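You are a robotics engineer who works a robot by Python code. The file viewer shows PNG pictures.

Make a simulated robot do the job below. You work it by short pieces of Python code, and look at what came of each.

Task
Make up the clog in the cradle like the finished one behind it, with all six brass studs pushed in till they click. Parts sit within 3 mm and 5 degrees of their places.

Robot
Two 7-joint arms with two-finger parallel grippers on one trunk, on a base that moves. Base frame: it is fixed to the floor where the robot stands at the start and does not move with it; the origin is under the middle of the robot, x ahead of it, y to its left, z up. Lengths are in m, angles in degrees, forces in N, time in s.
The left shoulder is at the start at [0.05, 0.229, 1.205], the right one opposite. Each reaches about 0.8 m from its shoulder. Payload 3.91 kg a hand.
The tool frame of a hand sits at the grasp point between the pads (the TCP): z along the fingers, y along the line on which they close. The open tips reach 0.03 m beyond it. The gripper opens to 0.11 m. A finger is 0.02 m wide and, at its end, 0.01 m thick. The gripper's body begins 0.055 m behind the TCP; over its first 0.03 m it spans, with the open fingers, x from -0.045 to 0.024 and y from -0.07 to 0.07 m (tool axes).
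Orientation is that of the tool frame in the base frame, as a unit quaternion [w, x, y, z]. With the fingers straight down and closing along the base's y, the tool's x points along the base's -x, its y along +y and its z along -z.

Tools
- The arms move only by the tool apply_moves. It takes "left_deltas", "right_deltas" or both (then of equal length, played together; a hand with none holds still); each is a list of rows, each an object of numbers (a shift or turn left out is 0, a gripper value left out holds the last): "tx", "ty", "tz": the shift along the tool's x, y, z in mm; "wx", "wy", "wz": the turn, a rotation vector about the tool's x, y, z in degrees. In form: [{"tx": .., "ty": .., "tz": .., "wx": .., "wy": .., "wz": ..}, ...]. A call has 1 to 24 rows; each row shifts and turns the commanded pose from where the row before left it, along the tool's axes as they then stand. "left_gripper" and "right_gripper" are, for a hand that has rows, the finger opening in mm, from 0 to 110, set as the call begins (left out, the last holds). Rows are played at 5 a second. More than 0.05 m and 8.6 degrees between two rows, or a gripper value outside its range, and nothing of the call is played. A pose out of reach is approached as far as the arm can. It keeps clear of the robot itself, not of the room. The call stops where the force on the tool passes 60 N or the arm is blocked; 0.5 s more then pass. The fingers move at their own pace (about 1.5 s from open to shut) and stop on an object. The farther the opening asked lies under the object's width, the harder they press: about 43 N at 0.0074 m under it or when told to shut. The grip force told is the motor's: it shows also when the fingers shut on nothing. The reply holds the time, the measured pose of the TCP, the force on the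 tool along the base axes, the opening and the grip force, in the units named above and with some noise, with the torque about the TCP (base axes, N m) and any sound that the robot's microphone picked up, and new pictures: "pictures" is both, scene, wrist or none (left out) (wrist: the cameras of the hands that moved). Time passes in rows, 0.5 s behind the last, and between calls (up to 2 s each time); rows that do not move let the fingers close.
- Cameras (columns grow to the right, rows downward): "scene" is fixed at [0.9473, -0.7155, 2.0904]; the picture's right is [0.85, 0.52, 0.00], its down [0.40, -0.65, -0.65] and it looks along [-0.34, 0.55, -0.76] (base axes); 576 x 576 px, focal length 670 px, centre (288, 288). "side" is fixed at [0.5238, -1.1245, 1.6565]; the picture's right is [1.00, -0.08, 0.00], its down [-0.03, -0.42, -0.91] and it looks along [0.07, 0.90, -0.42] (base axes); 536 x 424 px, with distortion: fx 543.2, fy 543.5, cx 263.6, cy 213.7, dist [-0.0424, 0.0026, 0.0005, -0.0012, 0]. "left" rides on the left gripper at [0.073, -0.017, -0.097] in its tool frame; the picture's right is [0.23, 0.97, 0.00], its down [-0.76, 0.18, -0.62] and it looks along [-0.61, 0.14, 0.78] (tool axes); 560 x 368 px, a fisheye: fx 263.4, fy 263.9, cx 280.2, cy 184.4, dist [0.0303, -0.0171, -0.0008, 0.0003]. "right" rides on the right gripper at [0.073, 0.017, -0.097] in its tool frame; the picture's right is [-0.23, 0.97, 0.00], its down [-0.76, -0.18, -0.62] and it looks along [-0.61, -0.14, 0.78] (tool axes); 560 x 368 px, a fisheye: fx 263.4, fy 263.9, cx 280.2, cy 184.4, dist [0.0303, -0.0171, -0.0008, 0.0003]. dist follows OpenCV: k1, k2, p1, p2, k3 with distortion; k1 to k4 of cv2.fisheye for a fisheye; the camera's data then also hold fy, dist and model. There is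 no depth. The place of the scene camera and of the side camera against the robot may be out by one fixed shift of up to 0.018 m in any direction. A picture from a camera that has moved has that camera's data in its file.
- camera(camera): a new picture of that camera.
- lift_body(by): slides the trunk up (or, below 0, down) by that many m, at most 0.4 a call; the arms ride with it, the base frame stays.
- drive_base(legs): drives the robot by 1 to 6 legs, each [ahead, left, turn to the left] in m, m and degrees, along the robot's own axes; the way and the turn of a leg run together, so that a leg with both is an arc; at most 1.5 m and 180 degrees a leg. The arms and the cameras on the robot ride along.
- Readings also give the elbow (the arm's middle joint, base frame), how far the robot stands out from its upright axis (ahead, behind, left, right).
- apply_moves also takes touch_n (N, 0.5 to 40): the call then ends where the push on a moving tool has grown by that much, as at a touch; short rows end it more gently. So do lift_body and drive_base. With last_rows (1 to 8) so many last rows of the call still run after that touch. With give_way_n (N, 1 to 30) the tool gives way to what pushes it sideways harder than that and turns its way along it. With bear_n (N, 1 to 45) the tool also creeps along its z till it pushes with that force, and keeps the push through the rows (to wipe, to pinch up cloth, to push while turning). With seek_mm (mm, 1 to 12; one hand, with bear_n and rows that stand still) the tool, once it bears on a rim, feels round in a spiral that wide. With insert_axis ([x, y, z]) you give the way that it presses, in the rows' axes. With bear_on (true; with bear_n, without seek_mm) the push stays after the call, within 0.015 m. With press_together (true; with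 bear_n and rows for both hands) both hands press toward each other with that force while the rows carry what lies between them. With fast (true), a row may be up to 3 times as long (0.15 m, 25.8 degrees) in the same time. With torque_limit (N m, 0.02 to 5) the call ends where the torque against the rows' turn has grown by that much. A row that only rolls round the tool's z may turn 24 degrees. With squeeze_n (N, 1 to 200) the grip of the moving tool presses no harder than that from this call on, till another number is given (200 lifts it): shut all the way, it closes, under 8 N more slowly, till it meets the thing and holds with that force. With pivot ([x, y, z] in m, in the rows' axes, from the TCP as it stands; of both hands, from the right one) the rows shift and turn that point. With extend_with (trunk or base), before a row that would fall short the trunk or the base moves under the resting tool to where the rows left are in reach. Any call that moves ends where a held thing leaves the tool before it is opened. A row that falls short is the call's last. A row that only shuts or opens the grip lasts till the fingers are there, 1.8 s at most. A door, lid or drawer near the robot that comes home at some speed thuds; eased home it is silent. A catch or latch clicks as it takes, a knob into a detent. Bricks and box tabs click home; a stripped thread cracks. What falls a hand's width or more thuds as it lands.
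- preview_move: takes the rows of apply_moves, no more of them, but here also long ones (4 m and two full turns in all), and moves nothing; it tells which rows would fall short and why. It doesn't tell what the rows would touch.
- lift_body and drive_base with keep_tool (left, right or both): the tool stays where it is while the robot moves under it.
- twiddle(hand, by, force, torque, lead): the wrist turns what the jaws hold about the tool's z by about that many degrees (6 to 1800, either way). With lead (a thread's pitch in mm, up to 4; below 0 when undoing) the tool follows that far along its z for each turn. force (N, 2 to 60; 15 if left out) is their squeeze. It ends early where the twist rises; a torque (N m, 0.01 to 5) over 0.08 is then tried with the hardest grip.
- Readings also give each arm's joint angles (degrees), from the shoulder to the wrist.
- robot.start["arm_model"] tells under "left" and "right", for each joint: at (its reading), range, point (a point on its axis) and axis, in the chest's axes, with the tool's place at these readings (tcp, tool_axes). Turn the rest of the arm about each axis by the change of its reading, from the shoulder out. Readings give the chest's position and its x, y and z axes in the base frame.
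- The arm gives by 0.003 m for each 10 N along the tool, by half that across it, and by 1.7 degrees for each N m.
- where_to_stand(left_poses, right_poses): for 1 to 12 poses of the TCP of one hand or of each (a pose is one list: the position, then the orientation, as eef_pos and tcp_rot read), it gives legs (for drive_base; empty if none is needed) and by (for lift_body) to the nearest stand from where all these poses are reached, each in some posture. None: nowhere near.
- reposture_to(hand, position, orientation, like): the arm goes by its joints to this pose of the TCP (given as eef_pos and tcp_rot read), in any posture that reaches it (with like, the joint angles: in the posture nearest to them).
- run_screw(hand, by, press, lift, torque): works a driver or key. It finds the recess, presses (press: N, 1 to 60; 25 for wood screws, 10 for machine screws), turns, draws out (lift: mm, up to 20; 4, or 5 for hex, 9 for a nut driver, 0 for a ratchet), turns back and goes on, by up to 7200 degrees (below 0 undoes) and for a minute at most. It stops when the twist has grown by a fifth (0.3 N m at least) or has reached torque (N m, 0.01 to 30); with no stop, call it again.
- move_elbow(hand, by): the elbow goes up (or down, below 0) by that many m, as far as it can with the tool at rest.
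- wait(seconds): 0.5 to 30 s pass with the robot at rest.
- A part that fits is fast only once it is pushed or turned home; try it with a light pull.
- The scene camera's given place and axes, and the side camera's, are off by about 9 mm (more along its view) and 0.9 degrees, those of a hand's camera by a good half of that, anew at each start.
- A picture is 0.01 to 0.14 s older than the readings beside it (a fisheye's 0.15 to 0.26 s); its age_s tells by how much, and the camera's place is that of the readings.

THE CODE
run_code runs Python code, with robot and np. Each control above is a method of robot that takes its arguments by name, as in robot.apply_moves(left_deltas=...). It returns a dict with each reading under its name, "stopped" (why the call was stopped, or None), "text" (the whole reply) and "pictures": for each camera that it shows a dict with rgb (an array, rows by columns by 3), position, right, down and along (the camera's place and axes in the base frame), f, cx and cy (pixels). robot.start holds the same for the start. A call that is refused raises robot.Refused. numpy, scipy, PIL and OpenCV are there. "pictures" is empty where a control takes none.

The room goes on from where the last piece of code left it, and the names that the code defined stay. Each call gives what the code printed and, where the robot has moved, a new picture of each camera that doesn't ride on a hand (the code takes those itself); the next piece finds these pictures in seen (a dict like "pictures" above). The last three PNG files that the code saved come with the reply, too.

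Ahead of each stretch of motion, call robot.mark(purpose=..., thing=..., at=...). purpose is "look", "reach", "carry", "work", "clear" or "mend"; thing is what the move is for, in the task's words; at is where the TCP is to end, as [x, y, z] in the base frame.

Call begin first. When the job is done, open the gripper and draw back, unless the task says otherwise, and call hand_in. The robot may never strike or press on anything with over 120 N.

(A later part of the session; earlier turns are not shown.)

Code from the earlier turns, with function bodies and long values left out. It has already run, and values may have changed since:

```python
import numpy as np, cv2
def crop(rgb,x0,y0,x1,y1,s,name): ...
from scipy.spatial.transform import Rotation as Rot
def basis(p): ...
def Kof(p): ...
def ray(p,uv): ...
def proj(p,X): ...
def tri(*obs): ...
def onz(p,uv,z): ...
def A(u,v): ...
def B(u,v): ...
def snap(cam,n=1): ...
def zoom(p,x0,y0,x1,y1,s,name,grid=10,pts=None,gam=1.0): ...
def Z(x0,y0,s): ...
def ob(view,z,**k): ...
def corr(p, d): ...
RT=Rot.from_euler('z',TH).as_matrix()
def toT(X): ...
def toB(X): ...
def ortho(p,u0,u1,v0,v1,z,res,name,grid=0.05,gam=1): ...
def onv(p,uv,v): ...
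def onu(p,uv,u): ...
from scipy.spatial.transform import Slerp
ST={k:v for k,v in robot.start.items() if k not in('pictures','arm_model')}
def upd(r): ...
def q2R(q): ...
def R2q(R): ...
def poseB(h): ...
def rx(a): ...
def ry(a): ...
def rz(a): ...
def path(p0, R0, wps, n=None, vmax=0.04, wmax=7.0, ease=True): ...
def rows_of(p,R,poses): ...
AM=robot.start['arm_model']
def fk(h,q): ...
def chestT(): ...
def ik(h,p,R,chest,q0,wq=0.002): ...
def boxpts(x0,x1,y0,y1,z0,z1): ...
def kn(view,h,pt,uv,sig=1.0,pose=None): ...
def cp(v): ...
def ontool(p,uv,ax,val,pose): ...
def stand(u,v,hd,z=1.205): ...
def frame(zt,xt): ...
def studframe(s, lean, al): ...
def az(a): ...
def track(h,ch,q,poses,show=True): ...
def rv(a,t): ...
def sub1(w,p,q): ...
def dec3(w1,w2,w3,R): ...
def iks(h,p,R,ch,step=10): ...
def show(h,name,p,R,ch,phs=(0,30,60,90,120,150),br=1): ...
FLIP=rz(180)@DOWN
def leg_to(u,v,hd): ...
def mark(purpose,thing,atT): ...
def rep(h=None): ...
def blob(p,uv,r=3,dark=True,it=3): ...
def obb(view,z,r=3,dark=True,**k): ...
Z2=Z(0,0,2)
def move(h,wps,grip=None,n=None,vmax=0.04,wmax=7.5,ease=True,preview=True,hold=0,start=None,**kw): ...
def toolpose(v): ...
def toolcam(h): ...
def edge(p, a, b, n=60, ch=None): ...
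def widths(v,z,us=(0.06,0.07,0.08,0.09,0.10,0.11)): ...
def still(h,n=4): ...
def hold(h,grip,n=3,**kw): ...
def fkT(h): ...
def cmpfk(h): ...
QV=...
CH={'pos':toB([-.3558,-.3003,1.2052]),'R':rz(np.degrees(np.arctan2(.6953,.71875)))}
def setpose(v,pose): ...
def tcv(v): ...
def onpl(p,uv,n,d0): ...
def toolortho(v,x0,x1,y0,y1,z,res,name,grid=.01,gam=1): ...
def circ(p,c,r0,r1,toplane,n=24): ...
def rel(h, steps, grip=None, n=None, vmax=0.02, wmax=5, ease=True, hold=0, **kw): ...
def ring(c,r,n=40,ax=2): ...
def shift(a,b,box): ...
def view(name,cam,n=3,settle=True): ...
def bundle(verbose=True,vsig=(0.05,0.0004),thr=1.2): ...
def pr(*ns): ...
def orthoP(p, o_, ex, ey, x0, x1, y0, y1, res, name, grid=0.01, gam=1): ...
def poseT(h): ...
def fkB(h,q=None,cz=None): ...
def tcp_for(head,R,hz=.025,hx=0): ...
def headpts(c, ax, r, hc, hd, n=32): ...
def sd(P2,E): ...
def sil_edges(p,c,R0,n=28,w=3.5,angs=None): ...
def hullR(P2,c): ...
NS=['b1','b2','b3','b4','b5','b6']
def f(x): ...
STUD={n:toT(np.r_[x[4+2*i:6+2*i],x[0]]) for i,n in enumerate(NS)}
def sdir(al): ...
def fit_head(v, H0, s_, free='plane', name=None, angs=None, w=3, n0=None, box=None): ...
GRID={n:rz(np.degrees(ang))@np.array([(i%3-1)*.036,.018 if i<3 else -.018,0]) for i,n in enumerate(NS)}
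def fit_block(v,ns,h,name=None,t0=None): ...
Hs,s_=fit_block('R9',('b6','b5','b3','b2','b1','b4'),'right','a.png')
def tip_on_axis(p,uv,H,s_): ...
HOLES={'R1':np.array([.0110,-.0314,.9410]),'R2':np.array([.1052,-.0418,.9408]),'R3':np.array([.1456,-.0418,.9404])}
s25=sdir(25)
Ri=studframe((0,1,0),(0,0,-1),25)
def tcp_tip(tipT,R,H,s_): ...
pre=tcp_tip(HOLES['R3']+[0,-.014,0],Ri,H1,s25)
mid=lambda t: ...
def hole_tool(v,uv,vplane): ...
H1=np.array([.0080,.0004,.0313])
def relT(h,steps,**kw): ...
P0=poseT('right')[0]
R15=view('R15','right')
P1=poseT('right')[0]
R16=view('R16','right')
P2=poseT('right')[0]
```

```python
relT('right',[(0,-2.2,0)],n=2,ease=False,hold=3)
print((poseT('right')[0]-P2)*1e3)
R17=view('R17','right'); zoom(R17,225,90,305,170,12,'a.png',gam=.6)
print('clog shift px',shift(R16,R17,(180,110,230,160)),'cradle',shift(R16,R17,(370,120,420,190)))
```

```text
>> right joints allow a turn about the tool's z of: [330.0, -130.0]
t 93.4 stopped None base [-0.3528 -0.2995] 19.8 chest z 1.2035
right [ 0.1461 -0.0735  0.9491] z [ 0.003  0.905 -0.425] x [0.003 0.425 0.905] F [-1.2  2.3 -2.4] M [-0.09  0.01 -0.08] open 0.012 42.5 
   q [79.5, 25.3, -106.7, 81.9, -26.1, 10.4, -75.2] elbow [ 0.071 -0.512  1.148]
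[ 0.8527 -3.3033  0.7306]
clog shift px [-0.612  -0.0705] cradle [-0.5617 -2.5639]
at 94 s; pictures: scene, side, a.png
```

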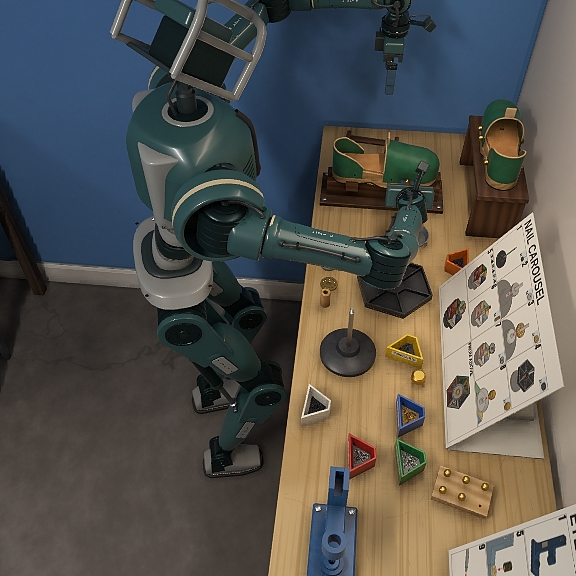

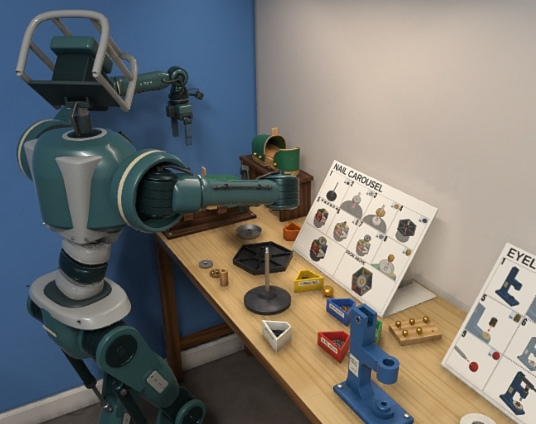

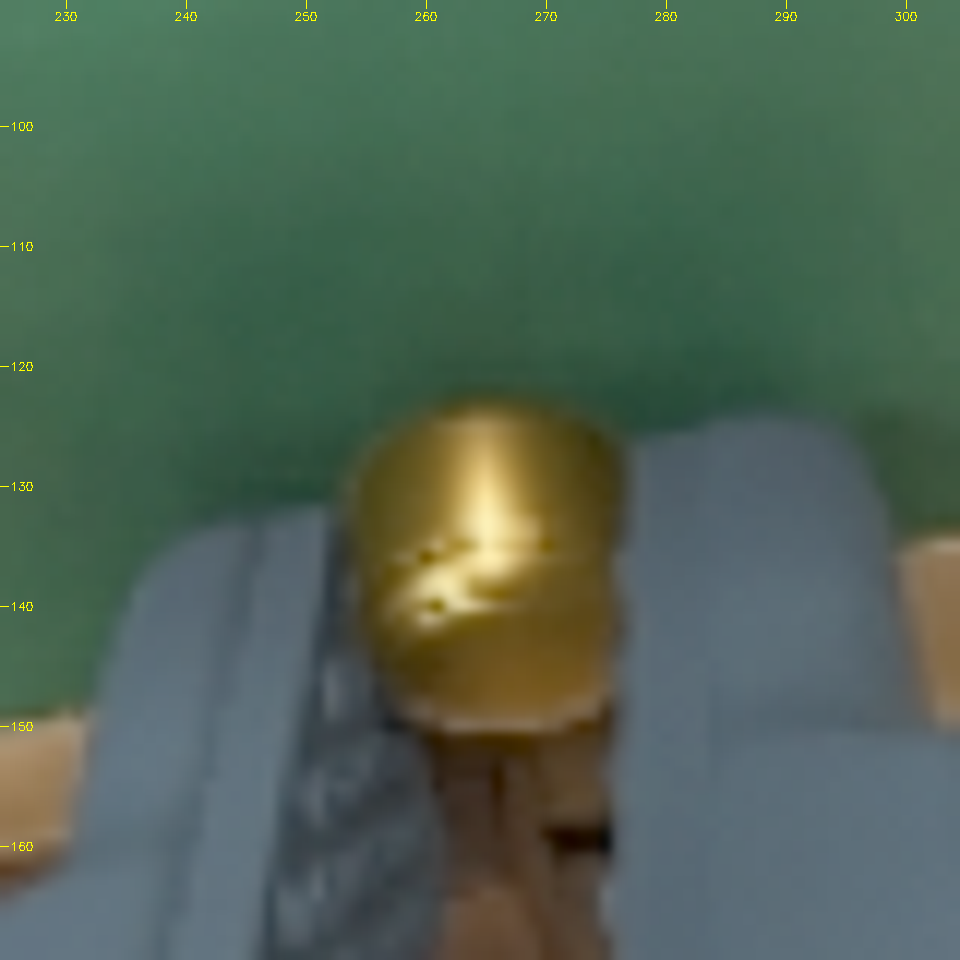

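```python
def jac(h,q):
    m=AM[h]; R=np.eye(3); t=np.zeros(3); A_=[];P_=[]
    for i in range(7):
        a=np.array(m['axis'][i]); a=a/np.linalg.norm(a); c=np.array(m['point'][i]); A_.append(R@a); P_.append(R@c+t)
        Ri=rv(a,np.radians(q[i]-m['at'][i])); t=R@(c-Ri@c)+t; R=R@Ri
    p=R@np.array(m['tcp'])+t; return p,R@np.array(m['tool_axes']).T,np.array([np.r_[np.cross(a,p-c),a] for a,c in zip(A_,P_)]).T,np.array(P_)
def sim(h,q,poses,ch,W=None):
    q=np.array(q,float); c,C=ch; rg=np.array(AM[h]['range']); out=[]; W=np.ones(7) if W is None else np.array(W,float)
    for pT,RTt in poses:
        pl=C.T@(pT-c); Rl=C.T@RTt
        for it in range(12):
            p,R,J,P_=jac(h,q); e=np.r_[pl-p,Rot.from_matrix(Rl@R.T).as_rotvec()]
            if np.linalg.norm(e)<1e-4: break
            w=W.copy()
            for k in range(3):
                Jw=J*w; dq=np.degrees(w*(Jw.T@np.linalg.solve(Jw@Jw.T+1e-5*np.eye(6),e))); dq*=min(1,5/max(abs(dq).max(),1e-9))
                bad=((q+dq<rg[:,0]+2)&(dq<0))|((q+dq>rg[:,1]-2)&(dq>0))
                if not bad.any(): break
                w[bad]=0
            q=q+dq
        out.append((q.copy(),P_@C.T+c,np.linalg.norm(e[:3])))
    return out
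def chT(): return np.r_[toT(CH['pos'])[:2],ST['chest position'][2]],RT.T@CH['R']
q0=QV['R11']; p0=(toT(fkB('right',q0,1.2063)[0]),RT.T@fkB('right',q0)[1])
ps=path(*p0,[(np.array(a),b) for a,b in[((.245,-.80,1.0),mid(.08)),((.17,-.55,1.075),mid(.4)),((.146,-.24,1.025),mid(.85)),(pre+[0,-.035,.008],Ri),(pre,Ri)]],vmax=.045,wmax=7.5)
o_=sim('right',q0,ps,chT()); print(o_[-1][0].round(),o_[-1][1][3],'real',QV['R12'])
print([round(o[1][3][2],3) for o in o_])
ps=path(toT(fkB('left',QV['L2'])[0]),RT.T@fkB('left',QV['L2'])[1],[(np.array((.085,.09,1.07)),rz(-3)@FLIP)]); print(sim('left',QV['L2'],ps,chT())[-1][0].round(),QV['L3'])
for al in(25,35,40):
  Rk_=studframe((0,0,-1),az(-22),al); Ri_=studframe((0,1,0),(0,0,-1),al); sl_=Slerp([0,1],Rot.from_matrix([Rk_,Ri_])); m_=lambda t:sl_(t).as_matrix()
  pk=tcp_for(STUD['b3']+[0,0,.03],Rk_,.031,.007); sols,d=iks('right',pk,Rk_,chT(),10); q0=[q for ph,q,e in sols if ph==110 and q[5]>0 and abs(q[0]-60)<90]
  if not q0: print(al,'none'); continue
  for u in(.105,.011):
    pre_=tcp_for((u,-.07,.942),Ri_,.031,.007)
    ps=path(pk,Rk_,[(np.array(a),b) for a,b in[((.245,-.78,1.0),m_(.08)),((.17,-.55,1.075),m_(.4)),((u*.7+.04,-.24,1.035),m_(.85)),(pre_+[0,-.035,.008],Ri_),(pre_,Ri_)]],vmax=.045,wmax=7.5)
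    o_=sim('right',q0[0],ps,chT()); print(al,u,q0[0].round(),o_[-1][0].round(),o_[-1][1][3].round(3),min(o[1][3][2] for o in o_).round(3))
```

```text
[ 60.  31. -79.  86. -76.  24. -44.] [ 0.0421 -0.5558  1.0688] real [61.7, 31.7, -81.3, 86.1, -73.3, 23.0, -44.9]
[np.float64(1.189), np.float64(1.198), np.float64(1.203), np.float64(1.205), np.float64(1.207), np.float64(1.207), np.float64(1.207), np.float64(1.205), np.float64(1.204), np.float64(1.201), np.float64(1.197), np.float64(1.191), np.float64(1.184), np.float64(1.174), np.float64(1.163), np.float64(1.149), np.float64(1.132), np.float64(1.109), np.float64(1.083), np.float64(1.071), np.float64(1.069)]
[ 103.   37. -101.   78.  -79.   89.   18.] [107.5, 35.9, -108.1, 78.1, -74.5, 85.5, 16.9]
25 0.105 [  96.   81. -118.   64.  -91.   48. -152.] [  79.   32. -107.   95.  -60.    5.  -44.] [ 0.069 -0.549  1.144] 1.144
25 0.011 [  96.   81. -118.   64.  -91.   48. -152.] [  61.   34.  -90.  112. -143.   21.   26.] [ 0.04  -0.569  1.072] 1.072
35 0.105 [ 100.   87. -124.   74. -108.   38. -137.] [  87.   28. -113.   96.  -88.   12.   -8.] [ 0.077 -0.529  1.183] 1.183
35 0.011 [ 100.   87. -124.   74. -108.   38. -137.] [  74.   31. -100.  113. -135.   28.   32.] [ 0.065 -0.544  1.125] 1.125
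40 0.105 [  91.   89. -116.   78. -119.   34. -127.] [  80.   29. -100.   95.  -96.   26.   -5.] [ 0.073 -0.533  1.153] 1.153
40 0.011 [  91.   89. -116.   78. -119.   34. -127.] [  75.   29.  -97.  112. -128.   34.   26.] [ 0.067 -0.535  1.127] 1.127
at 94 s; pictures: none, as the robot has not moved
```

```python
print('legs',toT(onz(cp('R1'),Z2(502,298),0)),toT(onz(cp('R1'),Z2(578,378),0)),toT(onz(cp('L1'),Z2(240,222),0)))
def Hfor(al,d=.0023):
    a=np.radians(abs(al)); sg=np.sign(al); return np.array([sg*(.01-d*np.cos(a)+.0002*np.sin(a)),0,.03+d*np.sin(a)+.0002*np.cos(a)])
def leanv(b): return np.array([np.sin(np.radians(b)),0,-np.cos(np.radians(b))])
def margin(h,q): rg=np.array(AM[h]['range']); return min((q-rg[:,0]).min(),(rg[:,1]-q).min())
def best(h,p,R,ch,phs=(60,80,100,120,140)):
    sols,d=iks(h,p,R,ch,20); s=[(round(margin(h,q)),ph,q.round(),e.round(2)) for ph,q,e in sols if ph in phs and q[5]>0 and -40<q[0]<140 and q[1]<90]
    return d,s
HL={'L1':np.array([.011,.042,.942]),'L2':np.array([.106,.050,.942]),'L3':np.array([.146,.050,.942])}
for (u,v,hd,zc) in[(-.33,-.43,-30,1.2),(-.33,-.42,-38,1.16)]:
  ch=stand(u,v,hd,zc); print('stand',u,v,hd,zc,'shoulder',(ch[0]+ch[1]@[.05,.229,0]).round(3))
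  for al in(45,-45):
    H=Hfor(al)
    for n in('b1','b4','b5','b2'):
        R=studframe((0,0,-1),az(-50),al); d,s=best('left',STUD[n]-R@H,R,ch,(100,)); print('  ',al,n,round(d,3),s)
    for k in('L1','L3'):
      for b in(0,25,45):
        R=studframe((0,-1,0),leanv(b),al); d,s=best('left',HL[k]+[0,.025,0]-R@H,R,ch,(80,120)); print('  ',al,k,b,round(d,3),s)
```

```text
legs [-0.0225 -1.3306  0.    ] [ 0.3487 -1.3324  0.    ] [-0.0142 -1.3224  0.    ]
stand -0.33 -0.43 -30 1.2 shoulder [-0.172 -0.257  1.2  ]
   45 b1 0.548 [(28, 100, array([  79.,    5., -107.,   60., -133.,   39., -117.]), array([ 0.1 , -0.4 ,  1.14]))]
   45 b4 0.57 [(20, 100, array([  79.,   -3., -107.,   50., -129.,   38., -120.]), array([ 0.07, -0.44,  1.13]))]
   45 b5 0.596 [(15, 100, array([  77.,   -8., -106.,   33., -116.,   33., -137.]), array([ 0.05, -0.46,  1.13]))]
   45 b2 0.575 [(24, 100, array([  78.,    1., -106.,   47., -124.,   34., -129.]), array([ 0.08, -0.42,  1.13]))]
   45 L1 0 0.531 []
   45 L1 25 0.515 []
   45 L1 45 0.515 []
   45 L3 0 0.598 []
   45 L3 25 0.569 []
   45 L3 45 0.559 []
   -45 b1 0.548 [(28, 100, array([  79.,    5., -106.,   60., -133.,   39.,   63.]), array([ 0.1 , -0.4 ,  1.14]))]
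   -45 b4 0.57 [(20, 100, array([  79.,   -3., -107.,   50., -129.,   38.,   60.]), array([ 0.07, -0.44,  1.13]))]
   -45 b5 0.596 [(15, 100, array([  77.,   -8., -106.,   33., -116.,   33.,   43.]), array([ 0.05, -0.46,  1.13]))]
   -45 b2 0.575 [(24, 100, array([  78.,    1., -106.,   47., -123.,   34.,   51.]), array([ 0.08, -0.42,  1.13]))]
   -45 L1 0 0.531 []
   -45 L1 25 0.515 []
   -45 L1 45 0.515 []
   -45 L3 0 0.598 []
   -45 L3 25 0.569 []
   -45 L3 45 0.559 []
stand -0.33 -0.42 -38 1.16 shoulder [-0.15 -0.27  1.16]
   45 b1 0.513 [(30, 100, array([  84.,   18., -105.,   73., -134.,   46., -112.]), array([ 0.13, -0.4 ,  1.12]))]
   45 b4 0.536 [(32, 100, array([  83.,   11., -104.,   65., -132.,   46., -114.]), array([ 0.11, -0.43,  1.12]))]
   45 b5 0.563 [(31, 100, array([  83.,    8., -104.,   54., -125.,   41., -124.]), array([ 0.11, -0.44,  1.12]))]
   45 b2 0.541 [(36, 100, array([  83.,   15., -104.,   63., -128.,   42., -121.]), array([ 0.13, -0.41,  1.12]))]
   45 L1 0 0.53 []
   45 L1 25 0.516 []
   45 L1 45 0.515 []
   45 L3 0 0.592 []
   45 L3 25 0.564 []
   45 L3 45 0.553 []
   -45 b1 0.513 [(30, 100, array([  84.,   18., -105.,   73., -134.,   46.,   68.]), array([ 0.13, -0.4 ,  1.12]))]
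   -45 b4 0.536 [(32, 100, array([  83.,   11., -104.,   65., -132.,   46.,   66.]), array([ 0.11, -0.43,  1.12]))]
   -45 b5 0.563 [(31, 100, array([  83.,    8., -104.,   54., -125.,   41.,   56.]), array([ 0.11, -0.44,  1.12]))]
   -45 b2 0.541 [(36, 100, array([  83.,   15., -104.,   63., -128.,   42.,   59.]), array([ 0.13, -0.41,  1.12]))]
   -45 L1 0 0.53 []
   -45 L1 25 0.516 []
   -45 L1 45 0.515 []
   -45 L3 0 0.592 []
   -45 L3 25 0.564 []
   -45 L3 45 0.554 []
at 94 s; pictures: none, as the robot has not moved
```

```python
def alls(h,p,R,ch):
    sols,d=iks(h,p,R,ch,10); s=[(round(margin(h,q)),ph,q.round().astype(int).tolist(),e.round(2).tolist()) for ph,q,e in sols if q[5]>0 and ph>=30]
    s.sort(key=lambda a:-a[0]); return round(d,3),s[:1]
for (u,v,hd,zc) in[(-.33,-.43,-30,1.2),(-.33,-.40,-25,1.27),(-.33,-.30,-10,1.2),(-.353,-.30,20,1.2)]:
  ch=stand(u,v,hd,zc); print('stand',u,v,hd,zc,'shoulder',(ch[0]+ch[1]@[.05,.229,0]).round(3))
  for al in(45,-45):
    H=Hfor(al)
    for k in('L1','L3'):
      for b in(0,30,55):
        R=studframe((0,-1,0),leanv(b),al); print('  ',al,k,b,*alls('left',HL[k]+[0,.025,0]-R@H,R,ch))
```

```text
stand -0.33 -0.43 -30 1.2 shoulder [-0.172 -0.257  1.2  ]
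   45 L1 0 0.531 [(24, 140, [64, 123, -118, 67, -20, 89, -144], [-0.16, 0.05, 1.26])]
   45 L1 30 0.514 [(9, 120, [84, 138, -118, 73, -24, 82, -161], [-0.25, 0.04, 1.21])]
   45 L1 55 0.519 [(13, 60, [-53, 26, 86, 71, -60, 102, -158], [-0.28, -0.02, 1.04])]
   45 L3 0 0.598 [(14, 150, [57, 96, -117, 32, -4, 101, -142], [-0.03, 0.02, 1.2])]
   45 L3 30 0.565 [(24, 90, [112, 122, -115, 52, -45, 91, -145], [-0.15, 0.05, 1.14])]
   45 L3 55 0.558 [(16, 50, [-40, 44, 79, 56, -67, 98, -156], [-0.17, 0.01, 1.04])]
   -45 L1 0 0.531 [(29, 160, [45, 118, -118, 67, -3, 86, 25], [-0.12, 0.04, 1.28])]
   -45 L1 30 0.514 [(18, 150, [62, 129, -127, 73, 3, 79, 1], [-0.19, 0.04, 1.27])]
   -45 L1 55 0.519 [(13, 60, [-53, 26, 86, 71, -60, 102, 22], [-0.28, -0.02, 1.04])]
   -45 L3 0 0.598 [(14, 150, [57, 96, -118, 32, -4, 101, 38], [-0.03, 0.02, 1.2])]
   -45 L3 30 0.565 [(29, 170, [34, 105, -114, 52, 30, 86, 2], [-0.06, 0.03, 1.25])]
   -45 L3 55 0.558 [(21, 110, [103, 125, -126, 56, -13, 80, 3], [-0.18, 0.05, 1.15])]
stand -0.33 -0.4 -25 1.27 shoulder [-0.188 -0.214  1.27 ]
   45 L1 0 0.517 [(24, 150, [58, 111, -121, 72, -11, 75, -148], [-0.14, 0.09, 1.31])]
   45 L1 30 0.501 [(14, 60, [-46, 30, 73, 78, -76, 101, -139], [-0.28, 0.02, 1.09])]
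   45 L1 55 0.51 [(12, 50, [-39, 23, 79, 74, -72, 101, -160], [-0.28, -0.02, 1.05])]
   45 L3 0 0.589 [(25, 140, [-14, 87, -38, 39, -13, 90, -139], [-0.05, 0.06, 1.24])]
   45 L3 30 0.556 [(26, 70, [-39, 54, 53, 56, -65, 89, -140], [-0.17, 0.06, 1.13])]
   45 L3 55 0.553 [(14, 30, [-17, 38, 74, 58, -88, 101, -158], [-0.16, -0.0, 1.05])]
   -45 L1 0 0.517 [(40, 170, [24, 106, -105, 72, 8, 75, 19], [-0.09, 0.07, 1.33])]
   -45 L1 30 0.501 [(18, 170, [47, 111, -129, 77, 24, 71, -15], [-0.14, 0.09, 1.33])]
   -45 L1 55 0.511 [(19, 60, [-45, 24, 73, 74, -65, 96, 17], [-0.3, -0.0, 1.07])]
   -45 L3 0 0.589 [(25, 140, [-14, 87, -38, 39, -13, 90, 41], [-0.05, 0.06, 1.24])]
   -45 L3 30 0.556 [(38, 170, [-1, 97, -80, 56, 32, 77, -2], [-0.05, 0.07, 1.29])]
   -45 L3 55 0.554 [(29, 60, [-35, 43, 59, 58, -62, 86, 18], [-0.19, 0.04, 1.09])]
stand -0.33 -0.3 -10 1.2 shoulder [-0.241 -0.083  1.2  ]
   45 L1 0 0.416 [(39, 110, [74, 108, -99, 102, -41, 70, -106], [-0.26, 0.23, 1.22])]
   45 L1 30 0.381 [(27, 110, [83, 120, -111, 110, -35, 53, -137], [-0.33, 0.21, 1.21])]
   45 L1 55 0.379 [(32, 160, [12, 115, -83, 111, 43, 56, 134], [-0.21, 0.21, 1.31])]
   45 L3 0 0.514 [(35, 100, [51, 84, -67, 73, -44, 80, -102], [-0.14, 0.21, 1.17])]
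   45 L3 30 0.465 [(41, 70, [-23, 63, 28, 88, -66, 74, -113], [-0.23, 0.2, 1.07])]
   45 L3 55 0.449 [(38, 50, [-19, 43, 39, 93, -73, 73, -134], [-0.26, 0.14, 0.99])]
   -45 L1 0 0.416 [(39, 110, [74, 108, -99, 102, -41, 70, 74], [-0.26, 0.23, 1.22])]
   -45 L1 30 0.381 [(30, 130, [49, 117, -94, 110, -11, 46, 23], [-0.28, 0.21, 1.28])]
   -45 L1 55 0.379 [(32, 150, [31, 115, -95, 111, 32, 51, -38], [-0.25, 0.21, 1.3])]
   -45 L3 0 0.514 [(35, 100, [51, 84, -66, 73, -44, 80, 78], [-0.14, 0.21, 1.17])]
   -45 L3 30 0.465 [(49, 120, [20, 98, -53, 88, -15, 51, 37], [-0.19, 0.22, 1.23])]
   -45 L3 55 0.449 [(47, 130, [25, 100, -70, 93, 20, 45, -13], [-0.2, 0.22, 1.23])]
stand -0.353 -0.3 20 1.2 shoulder [-0.384 -0.068  1.2  ]
   45 L1 0 0.506 [(38, 100, [84, 53, -100, 76, -44, 77, -99], [-0.28, 0.22, 1.17])]
   45 L1 30 0.455 [(53, 90, [61, 66, -74, 91, -50, 59, -118], [-0.36, 0.23, 1.13])]
   45 L1 55 0.438 [(41, 50, [11, 45, -6, 96, -75, 70, -131], [-0.4, 0.16, 0.99])]
   45 L3 0 0.621 []
   45 L3 30 0.563 [(46, 90, [75, 40, -86, 54, -42, 67, -126], [-0.22, 0.19, 1.14])]
   45 L3 55 0.537 [(36, 30, [38, 26, -12, 65, -89, 78, -136], [-0.25, 0.12, 0.99])]
   -45 L1 0 0.506 [(38, 100, [84, 53, -100, 76, -44, 77, 81], [-0.28, 0.22, 1.17])]
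   -45 L1 30 0.455 [(53, 90, [61, 66, -74, 91, -50, 59, 62], [-0.36, 0.23, 1.13])]
   -45 L1 55 0.438 [(48, 60, [13, 52, -14, 96, -67, 63, 46], [-0.41, 0.18, 1.01])]
   -45 L3 0 0.621 []
   -45 L3 30 0.563 [(48, 90, [75, 40, -86, 54, -42, 67, 54], [-0.22, 0.19, 1.14])]
   -45 L3 55 0.537 [(63, 90, [66, 48, -82, 65, -29, 51, 25], [-0.26, 0.21, 1.11])]
at 94 s; pictures: none, as the robot has not moved
```

```python
def Hfor(al):
    a=np.radians(abs(al)); sg=np.sign(al); d=.005*(np.cos(a)-np.sin(a))/(np.cos(a)+np.sin(a))+.0003
    return np.array([sg*(.01-d*np.cos(a)+.0002*np.sin(a)),0,.03+d*np.sin(a)+.0002*np.cos(a)])
ROD=np.array([.025,-.524,1.012])
def segd(P,a,b): t=np.clip((P-a)@(b-a)/((b-a)@(b-a)),0,1); return np.linalg.norm(P-a-t*(b-a))
def hand_pts(h):
    sy=-1 if h=='left' else 1
    return np.r_[boxpts(-.01,.01,-.03,.03,.03,-.05),boxpts(-.024,.024,-.058,.058,-.055,-.103),boxpts(-.046,-.024,-.022,.022,-.065,-.103),[[.098,sy*.017+d,-.116] for d in(-.02,.02)],[[.079,sy*.017+d,-.098] for d in(-.02,.02)],[[.085,sy*.017,-.145]]]
def boxd(P,lo,hi): return np.linalg.norm(np.maximum(np.maximum(lo-P,P-hi),0),axis=-1)
def cardd(P):
    out=[]
    for v0,v1 in((-.737,-.316),(-1.4,-.935)):
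        a=np.array([.229,.85]); b=np.array([.38,1.112]); t=np.clip((P[:,[0,2]]-a)@(b-a)/((b-a)@(b-a)),0,1); e=P[:,[0,2]]-a-np.outer(t,b-a)
        out.append(np.hypot(np.linalg.norm(e,axis=1),np.maximum(np.maximum(v0-P[:,1],P[:,1]-v1),0)).min())
    return min(out)
def dense(P):
    return np.vstack([P]+[P[i]+(P[j]-P[i])*t for b0 in(0,8,16) for i in range(b0,b0+8) for j in range(i+1,b0+8) if bin((i-b0)^(j-b0)).count('1')==1 for t in(.25,.5,.75)])
def check(h,q0,ps,ch=None,label=''):
    ch=ch or chT(); o_=sim(h,q0,ps,ch); HP=dense(hand_pts(h)); m={k:9 for k in('rod-arm','rod-hand','card','wall','bins','clog','press','model','limit')}
    for (q,P_,e),(p,R) in zip(o_,ps):
        W=HP@R.T+p; rodp=[ROD-[0,0,z_] for z_ in(0,.03,.06,.1)]
        m['rod-arm']=min(m['rod-arm'],*[min(segd(r_,P_[1],P_[3])-.055,segd(r_,P_[3],P_[5])-.045,np.linalg.norm(r_-P_[3])-.068,segd(r_,P_[5],p)-.04) for r_ in rodp])
        m['rod-hand']=min(m['rod-hand'],*[np.linalg.norm(W-r_,axis=1).min() for r_ in rodp])
        m['card']=min(m['card'],cardd(W),cardd(P_[5:6])-.045,cardd(P_[3:4])-.068); m['wall']=min(m['wall'],.294-W[:,1].max(),.294-P_[5][1]-.04,.294-P_[3][1]-.068)
        m['bins']=min(m['bins'],boxd(W[8:],np.array([-.07,-.82,.8]),np.array([.185,-.1,.888])).min())
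        m['clog']=min(m['clog'],boxd(W,np.array([-.05,-.042,.8]),np.array([.226,.051,1.02])).min(),boxd(W,np.array([.08,-.01,.8]),np.array([.095,.02,1.05])).min())
        m['press']=min(m['press'],boxd(W,np.array([-.02,-1.05,.8]),np.array([.06,-.88,1.06])).min(),boxd(P_[5],np.array([-.02,-1.05,.8]),np.array([.06,-.88,1.06]))-.045)
        m['model']=min(m['model'],boxd(W,np.array([.3,-.14,.8]),np.array([.43,.16,1.15])).min()); m['limit']=min(m['limit'],margin(h,q)/1e3)
    dq=max(abs(b[0]-a[0]).max() for a,b in zip(o_[:-1],o_[1:]))
    print(label,len(ps),'rows; end q',o_[-1][0].round().astype(int),'elbow',o_[-1][1][3].round(2),'err %.1f maxdq %.0f'%(max(o[2] for o in o_)*1e3,dq),{k:int(round(v*1e3)) for k,v in m.items()})
    return o_[-1][0]
def mids(Ra,Rb):
    s=Slerp([0,1],Rot.from_matrix([Ra,Rb])); return lambda t:s(t).as_matrix()
AL=38; HT=Hfor(AL); sA=sdir(AL); print(HT)
def to_pick_R(p0,R0,n,a):
    Rk=studframe((0,0,-1),az(a),AL); hov=STUD[n]+[0,0,.022]-Rk@HT; m_=mids(R0,Rk)
    return [(p0+[0,-.025,.003],R0),(np.array([p0[0]*.6+.06,-.24,1.03]),m_(.15)),(np.array([.18,-.55,1.075]),m_(.6)),(hov+[-.035,.015,.065],m_(.94)),(hov,Rk)]
def to_hole_R(p0,R0,hole,H,so=.008):
    Ri=studframe((0,1,0),(0,0,-1),AL); pre=np.array(hole)+[0,-so,0]-Ri@(H+.0175*sA); m_=mids(R0,Ri)
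    return [(p0+[0,0,.025],R0),(p0+[-.035,.025,.095],m_(.08)),(np.array([.18,-.55,1.085]),m_(.42)),(np.array([hole[0]*.7+.04,-.24,1.04]),m_(.87)),(pre+[0,-.035,.010],Ri),(pre,Ri)]
PK=dict(vmax=.046,wmax=7.6)
p0,R0_=poseT('right'); w=to_pick_R(p0,R0_,'b3',-21); q=check('right',ST['right_joint angles'],path(p0,R0_,w,**PK),label='to b3')
p0=w[-1][0]-[0,0,.022]; R0_=w[-1][1]; w=to_hole_R(p0,R0_,(.106,-.0415,.942),HT); q=check('right',q,path(p0,R0_,w,**PK),label='to R2')
p0=w[-1][0]+[0,.025,0]; R0_=w[-1][1]; w=to_pick_R(p0,R0_,'b2',-24); q=check('right',q,path(p0,R0_,w,**PK),label='to b2')
p0=w[-1][0]-[0,0,.022]; R0_=w[-1][1]; w=to_hole_R(p0,R0_,(.0115,-.032,.942),HT); q=check('right',q,path(p0,R0_,w,**PK),label='to R1')
```

```text
[0.0094 0.     0.0307]
to b3 21 rows; end q [ 117   86 -145   75 -111   32 -131] elbow [-0.09 -0.78  1.2 ] err 0.0 maxdq 15 {'rod-arm': 76, 'rod-hand': 127, 'card': 20, 'wall': 354, 'bins': 49, 'clog': 18, 'press': 110, 'model': 96, 'limit': 2}
to R2 21 rows; end q [  97   23 -125   95  -70    6  -16] elbow [ 0.08 -0.5   1.23] err 0.0 maxdq 15 {'rod-arm': 121, 'rod-hand': 126, 'card': 18, 'wall': 361, 'bins': 43, 'clog': 25, 'press': 114, 'model': 136, 'limit': 2}
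to b2 21 rows; end q [ 124   96 -145   86 -125   42 -124] elbow [-0.13 -0.79  1.18] err 0.0 maxdq 11 {'rod-arm': 120, 'rod-hand': 126, 'card': 38, 'wall': 354, 'bins': 49, 'clog': 18, 'press': 94, 'model': 136, 'limit': 2}
to R1 22 rows; end q [  83   26 -107  110 -135   26   39] elbow [ 0.08 -0.52  1.16] err 0.0 maxdq 20 {'rod-arm': 90, 'rod-hand': 121, 'card': 36, 'wall': 352, 'bins': 45, 'clog': 16, 'press': 100, 'model': 226, 'limit': 2}
at 94 s; pictures: none, as the robot has not moved
```

```python
def go(h,w,label='',grip=None,**kw):
    p0,R0_=poseT(h); check(h,ST[h+'_joint angles'],path(p0,R0_,w,**PK),label=label); return move(h,w,grip=grip,**PK,**kw)
p0,R0_=poseT('right'); mark('clear','brass stud 1',p0+[0,-.025,.003])
hold('right',26,1)
p0,R0_=poseT('right'); w=to_pick_R(p0,R0_,'b3',-21); mark('reach','brass stud 2',w[-1][0]-[0,0,.022])
go('right',w,'to b3')
R18=view('R18','right'); Hs,s_=fit_block('R18',('b3','b5','b2'),'right','a.png'); print(Hs['b3']*1e3,s_,(Hs['b3']-HT)*1e3)
S6=view('S6','scene',4,False); zoom(S6,320,120,450,215,9,'c.png')
```

```text
>> right joints allow a turn about the tool's z of: [330.0, -130.0]
t 94.9 stopped None base [-0.3528 -0.2995] 19.8 chest z 1.2036
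right [ 0.146  -0.0737  0.9481] z [ 0.002  0.905 -0.426] x [0.    0.426 0.905] F [-0.3 -0.2  0.1] M [-0.02  0.01 -0.01] open 0.0259 0.0 
   q [79.3, 25.3, -106.6, 81.8, -26.2, 10.5, -75.4] elbow [ 0.072 -0.512  1.146]
to b3 21 rows; end q [ 116   86 -144   75 -112   32 -131] elbow [-0.09 -0.78  1.2 ] err 0.0 maxdq 15 {'rod-arm': 75, 'rod-hand': 127, 'card': 20, 'wall': 354, 'bins': 48, 'clog': 18, 'press': 110, 'model': 96, 'limit': 2}
Traceback (most recent call last):
  File "code70", line 7, in <module>
    go('right',w,'to b3')
    ~~^^^^^^^^^^^^^^^^^^^
  File "code70", line 3, in go
    p0,R0_=poseT(h); check(h,ST[h+'_joint angles'],path(p0,R0_,w,**PK),label=label); return move(h,w,grip=grip,**PK,**kw)
                                                                                            ~~~~^^^^^^^^^^^^^^^^^^^^^^^^^
  File "code17", line 9, in move
    assert len(rows)<=24 and mt<=50 and mw<=8.6,(len(rows),mt,mw)
           ^^^^^^^^^^^^^^^^^^^^^^^^^^^^^^^^^^^^
AssertionError: (21, np.float64(51.54903806086007), np.float64(7.296695484943853))
at 95 s; pictures: scene, side
```

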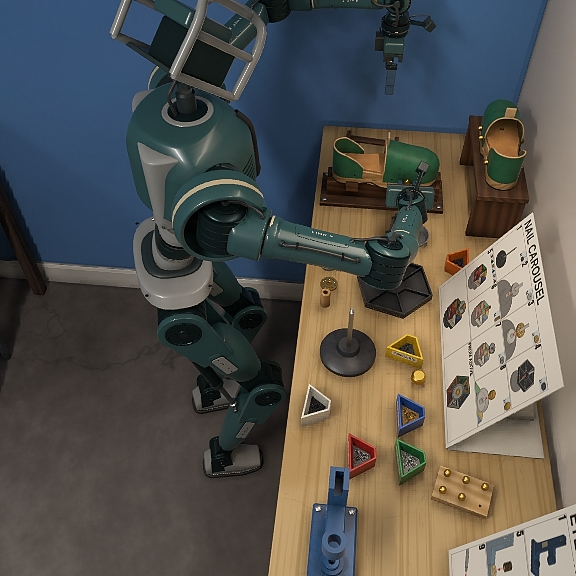

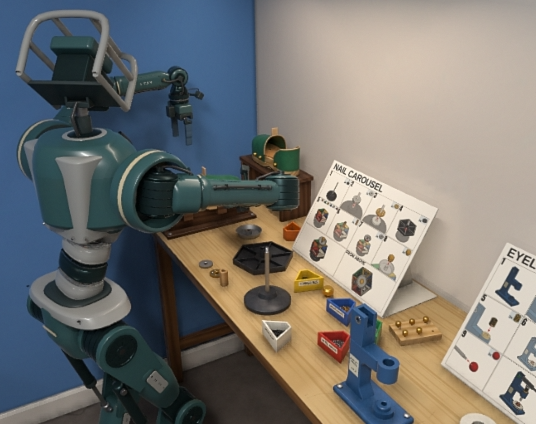

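```python
PK=dict(vmax=.042,wmax=7.4)
go('right',w,'to b3')
R18=view('R18','right'); Hs,s_=fit_block('R18',('b3','b5','b2'),'right','a.png'); print(Hs['b3']*1e3,s_,(Hs['b3']-HT)*1e3)
S6=view('S6','scene',4,False); zoom(S6,320,120,450,215,9,'c.png')
```

```text
to b3 23 rows; end q [ 116   86 -144   75 -112   32 -131] elbow [-0.09 -0.78  1.2 ] err 0.0 maxdq 14 {'rod-arm': 74, 'rod-hand': 127, 'card': 20, 'wall': 352, 'bins': 47, 'clog': 16, 'press': 109, 'model': 96, 'limit': 2}
>> right joints allow a turn about the tool's z of: [300.0, -40.0]
t 100.0 stopped None base [-0.3528 -0.2995] 19.8 chest z 1.2009
right [ 0.2868 -0.8138  0.9204] z [ 0.58  -0.215 -0.786] x [-0.734  0.279 -0.619] F [-0.7 -0.   0.4] M [ 0.03  0.02 -0.01] open 0.0259 0.1 
   q [109.6, 86.5, -136.9, 74.8, -111.1, 32.3, -132.9] elbow [-0.096 -0.777  1.199]
R18 block in table frame [ 256.6933 -823.8369  870.802 ] edge bias -0.07 res 0.15
[22.5802 -0.2676 45.252 ] [ 0.6181 -0.0055  0.7861] [13.1773 -0.2676 14.5317]
at 100 s; pictures: scene, side, a.png, c.png
```

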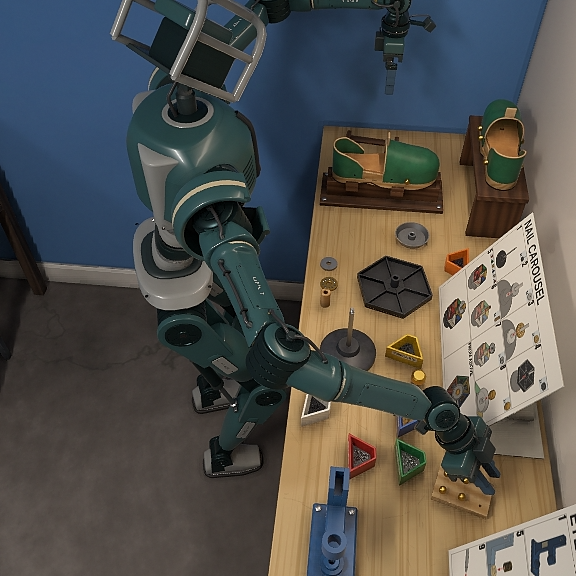

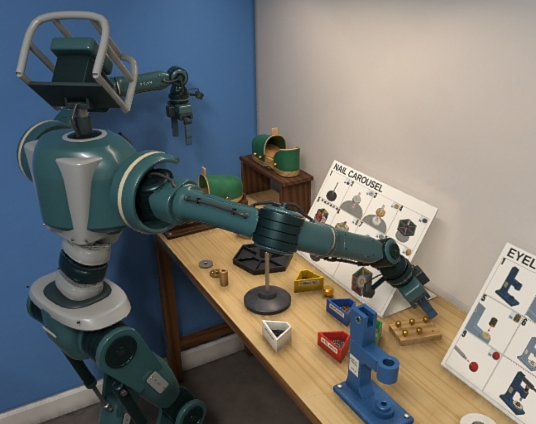

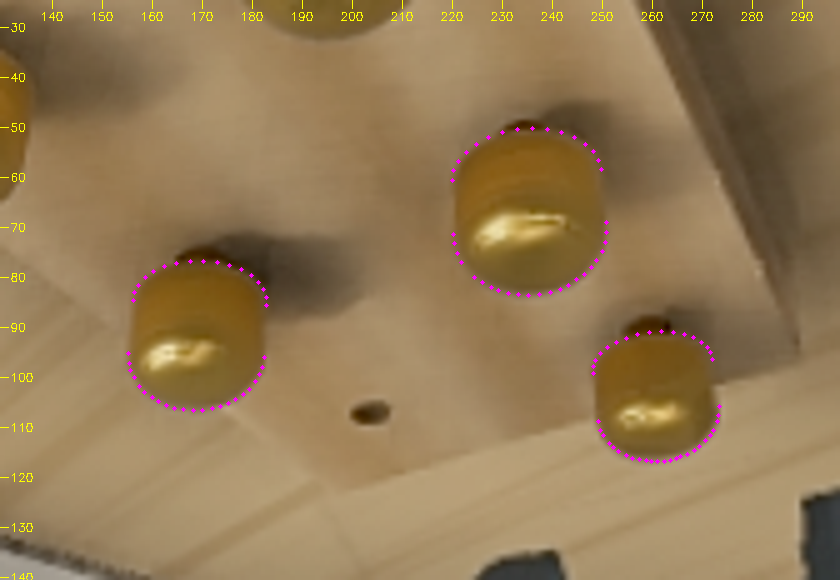

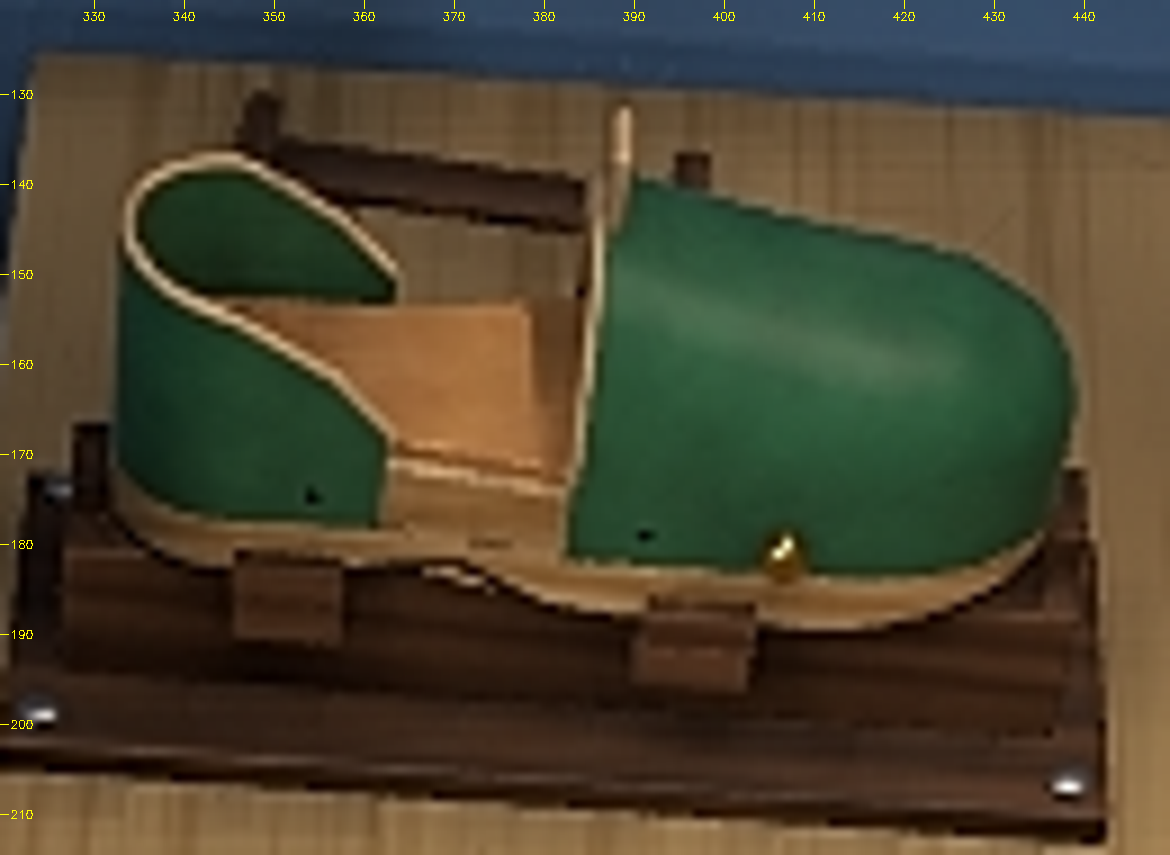

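```python
d=(Hs['b3']-HT)*1e3
rel('right',[tuple(d)],vmax=.008)
R19=view('R19','right'); Hs,s_=fit_block('R19',('b3','b5','b2','b1'),'right','a.png'); print(Hs['b3']*1e3,s_,(Hs['b3']-HT)*1e3)
```

```text
>> right joints allow a turn about the tool's z of: [300.0, -40.0]
t 101.8 stopped None base [-0.3528 -0.2995] 19.8 chest z 1.1989
right [ 0.2844 -0.8129  0.9027] z [ 0.579 -0.215 -0.787] x [-0.735  0.28  -0.617] F [-0.5  0.7 -0.5] M [-0.04  0.01  0.  ] open 0.0259 0.0 
   q [106.8, 85.2, -137.9, 74.1, -111.8, 29.3, -129.9] elbow [-0.09  -0.775  1.196]
R19 block in table frame [ 256.5823 -824.7325  870.5404] edge bias -0.18 res 0.31
[ 9.3833 -0.2729 32.9785] [ 0.6166 -0.0053  0.7872] [-0.0197 -0.2729  2.2583]
at 102 s; pictures: scene, side, a.png
```

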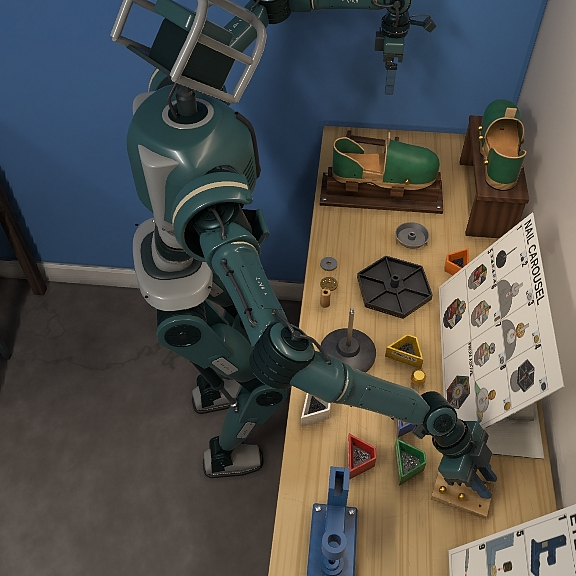

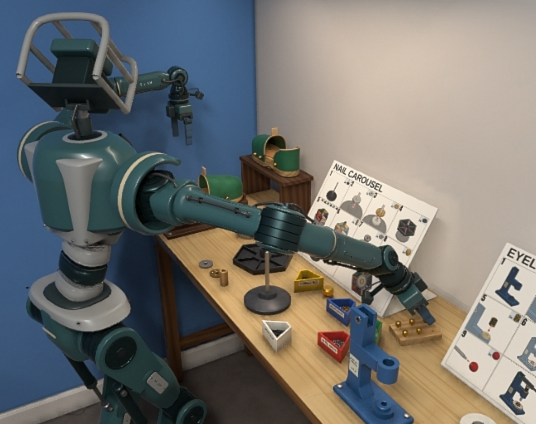

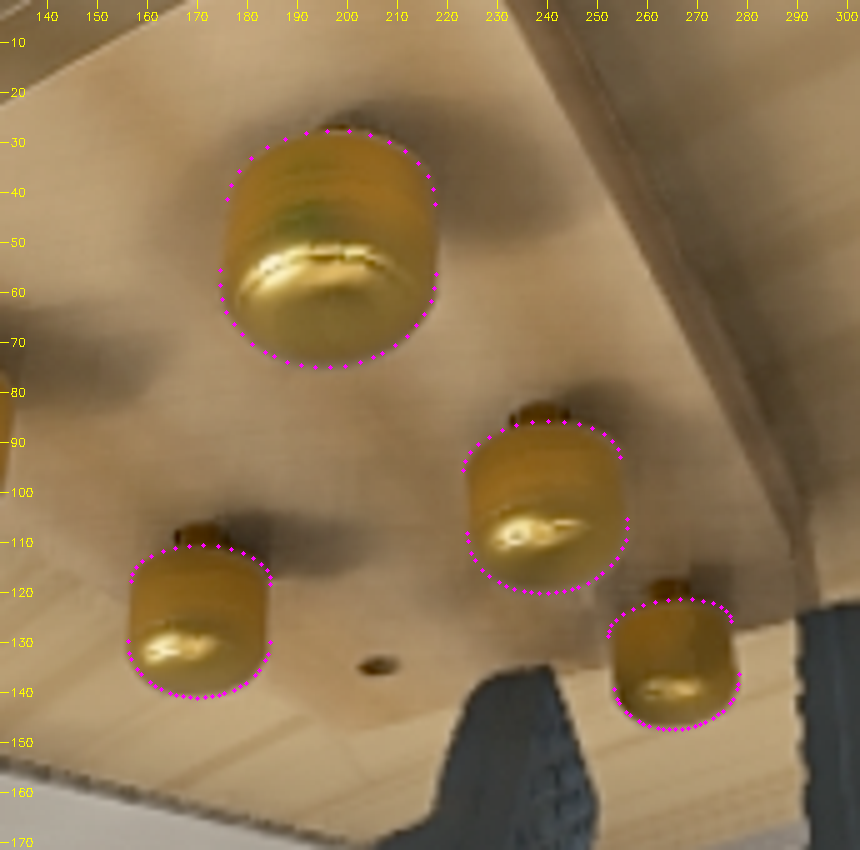

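```python
rel('right',[tuple((Hs['b3']-HT)*1e3)],n=1)
R20=view('R20','right'); Hs,s_=fit_block('R20',('b3','b5','b2','b1'),'right'); H2=Hs['b3'].copy(); print(H2*1e3,(H2-HT)*1e3)
assert np.linalg.norm(H2-HT)<.0018
hold('right',0,1)
R21=view('R21','right'); zoom(R21,225,90,305,170,12,'a.png',gam=.6)
```

```text
>> right joints allow a turn about the tool's z of: [300.0, -40.0]
t 102.8 stopped None base [-0.3528 -0.2995] 19.8 chest z 1.199
right [ 0.2855 -0.8137  0.901 ] z [ 0.579 -0.213 -0.787] x [-0.736  0.28  -0.617] F [ 0.1 -0.4  0.3] M [-0.02 -0.04 -0.01] open 0.0259 0.1 
   q [106.3, 84.7, -138.1, 73.4, -110.9, 28.6, -130.3] elbow [-0.092 -0.775  1.195]
R20 block in table frame [ 257.0413 -824.5261  868.4596] edge bias -0.05 res 0.97
[10.9237  0.4331 32.8051] [1.5208 0.4331 2.0848]
Traceback (most recent call last):
  File "code73", line 4, in <module>
    assert np.linalg.norm(H2-HT)<.0018
           ^^^^^^^^^^^^^^^^^^^^^^^^^^^
AssertionError
at 103 s; pictures: scene, side
```

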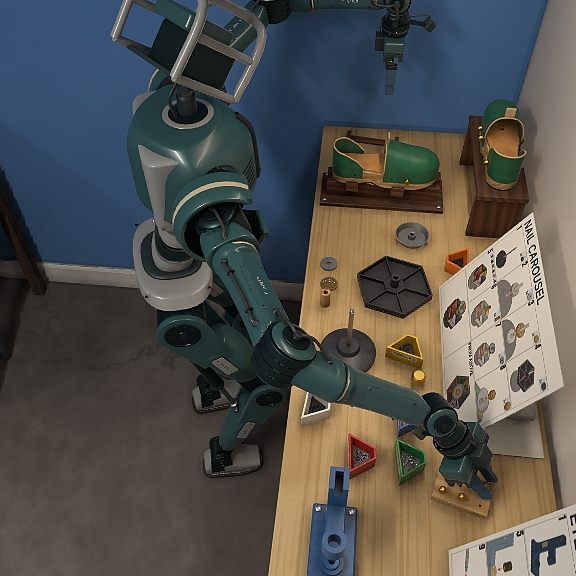

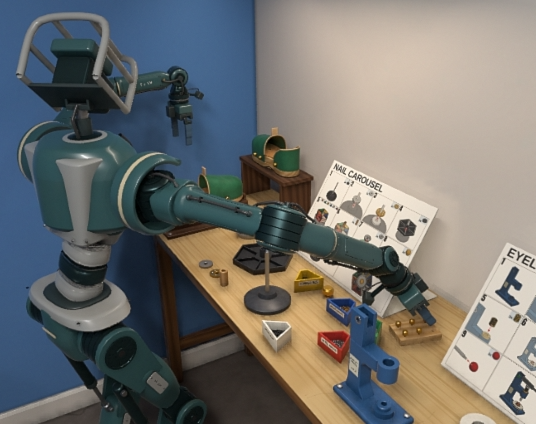

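```python
c0=np.array([.2565,-.8246,.8704])
for n in NS: STUD[n]=c0+GRID[n]
Hs,s_=fit_block('R20',('b3','b5','b2','b1'),'right','a.png'); H2=Hs['b3'].copy(); print(H2*1e3,(H2-HT)*1e3)
```

```text
R20 block in table frame [ 256.7406 -824.2968  870.7086] edge bias -0.13 res 0.31
[ 9.8223  0.5536 30.8117] [0.4194 0.5536 0.0915]
at 103 s; pictures: a.png
```

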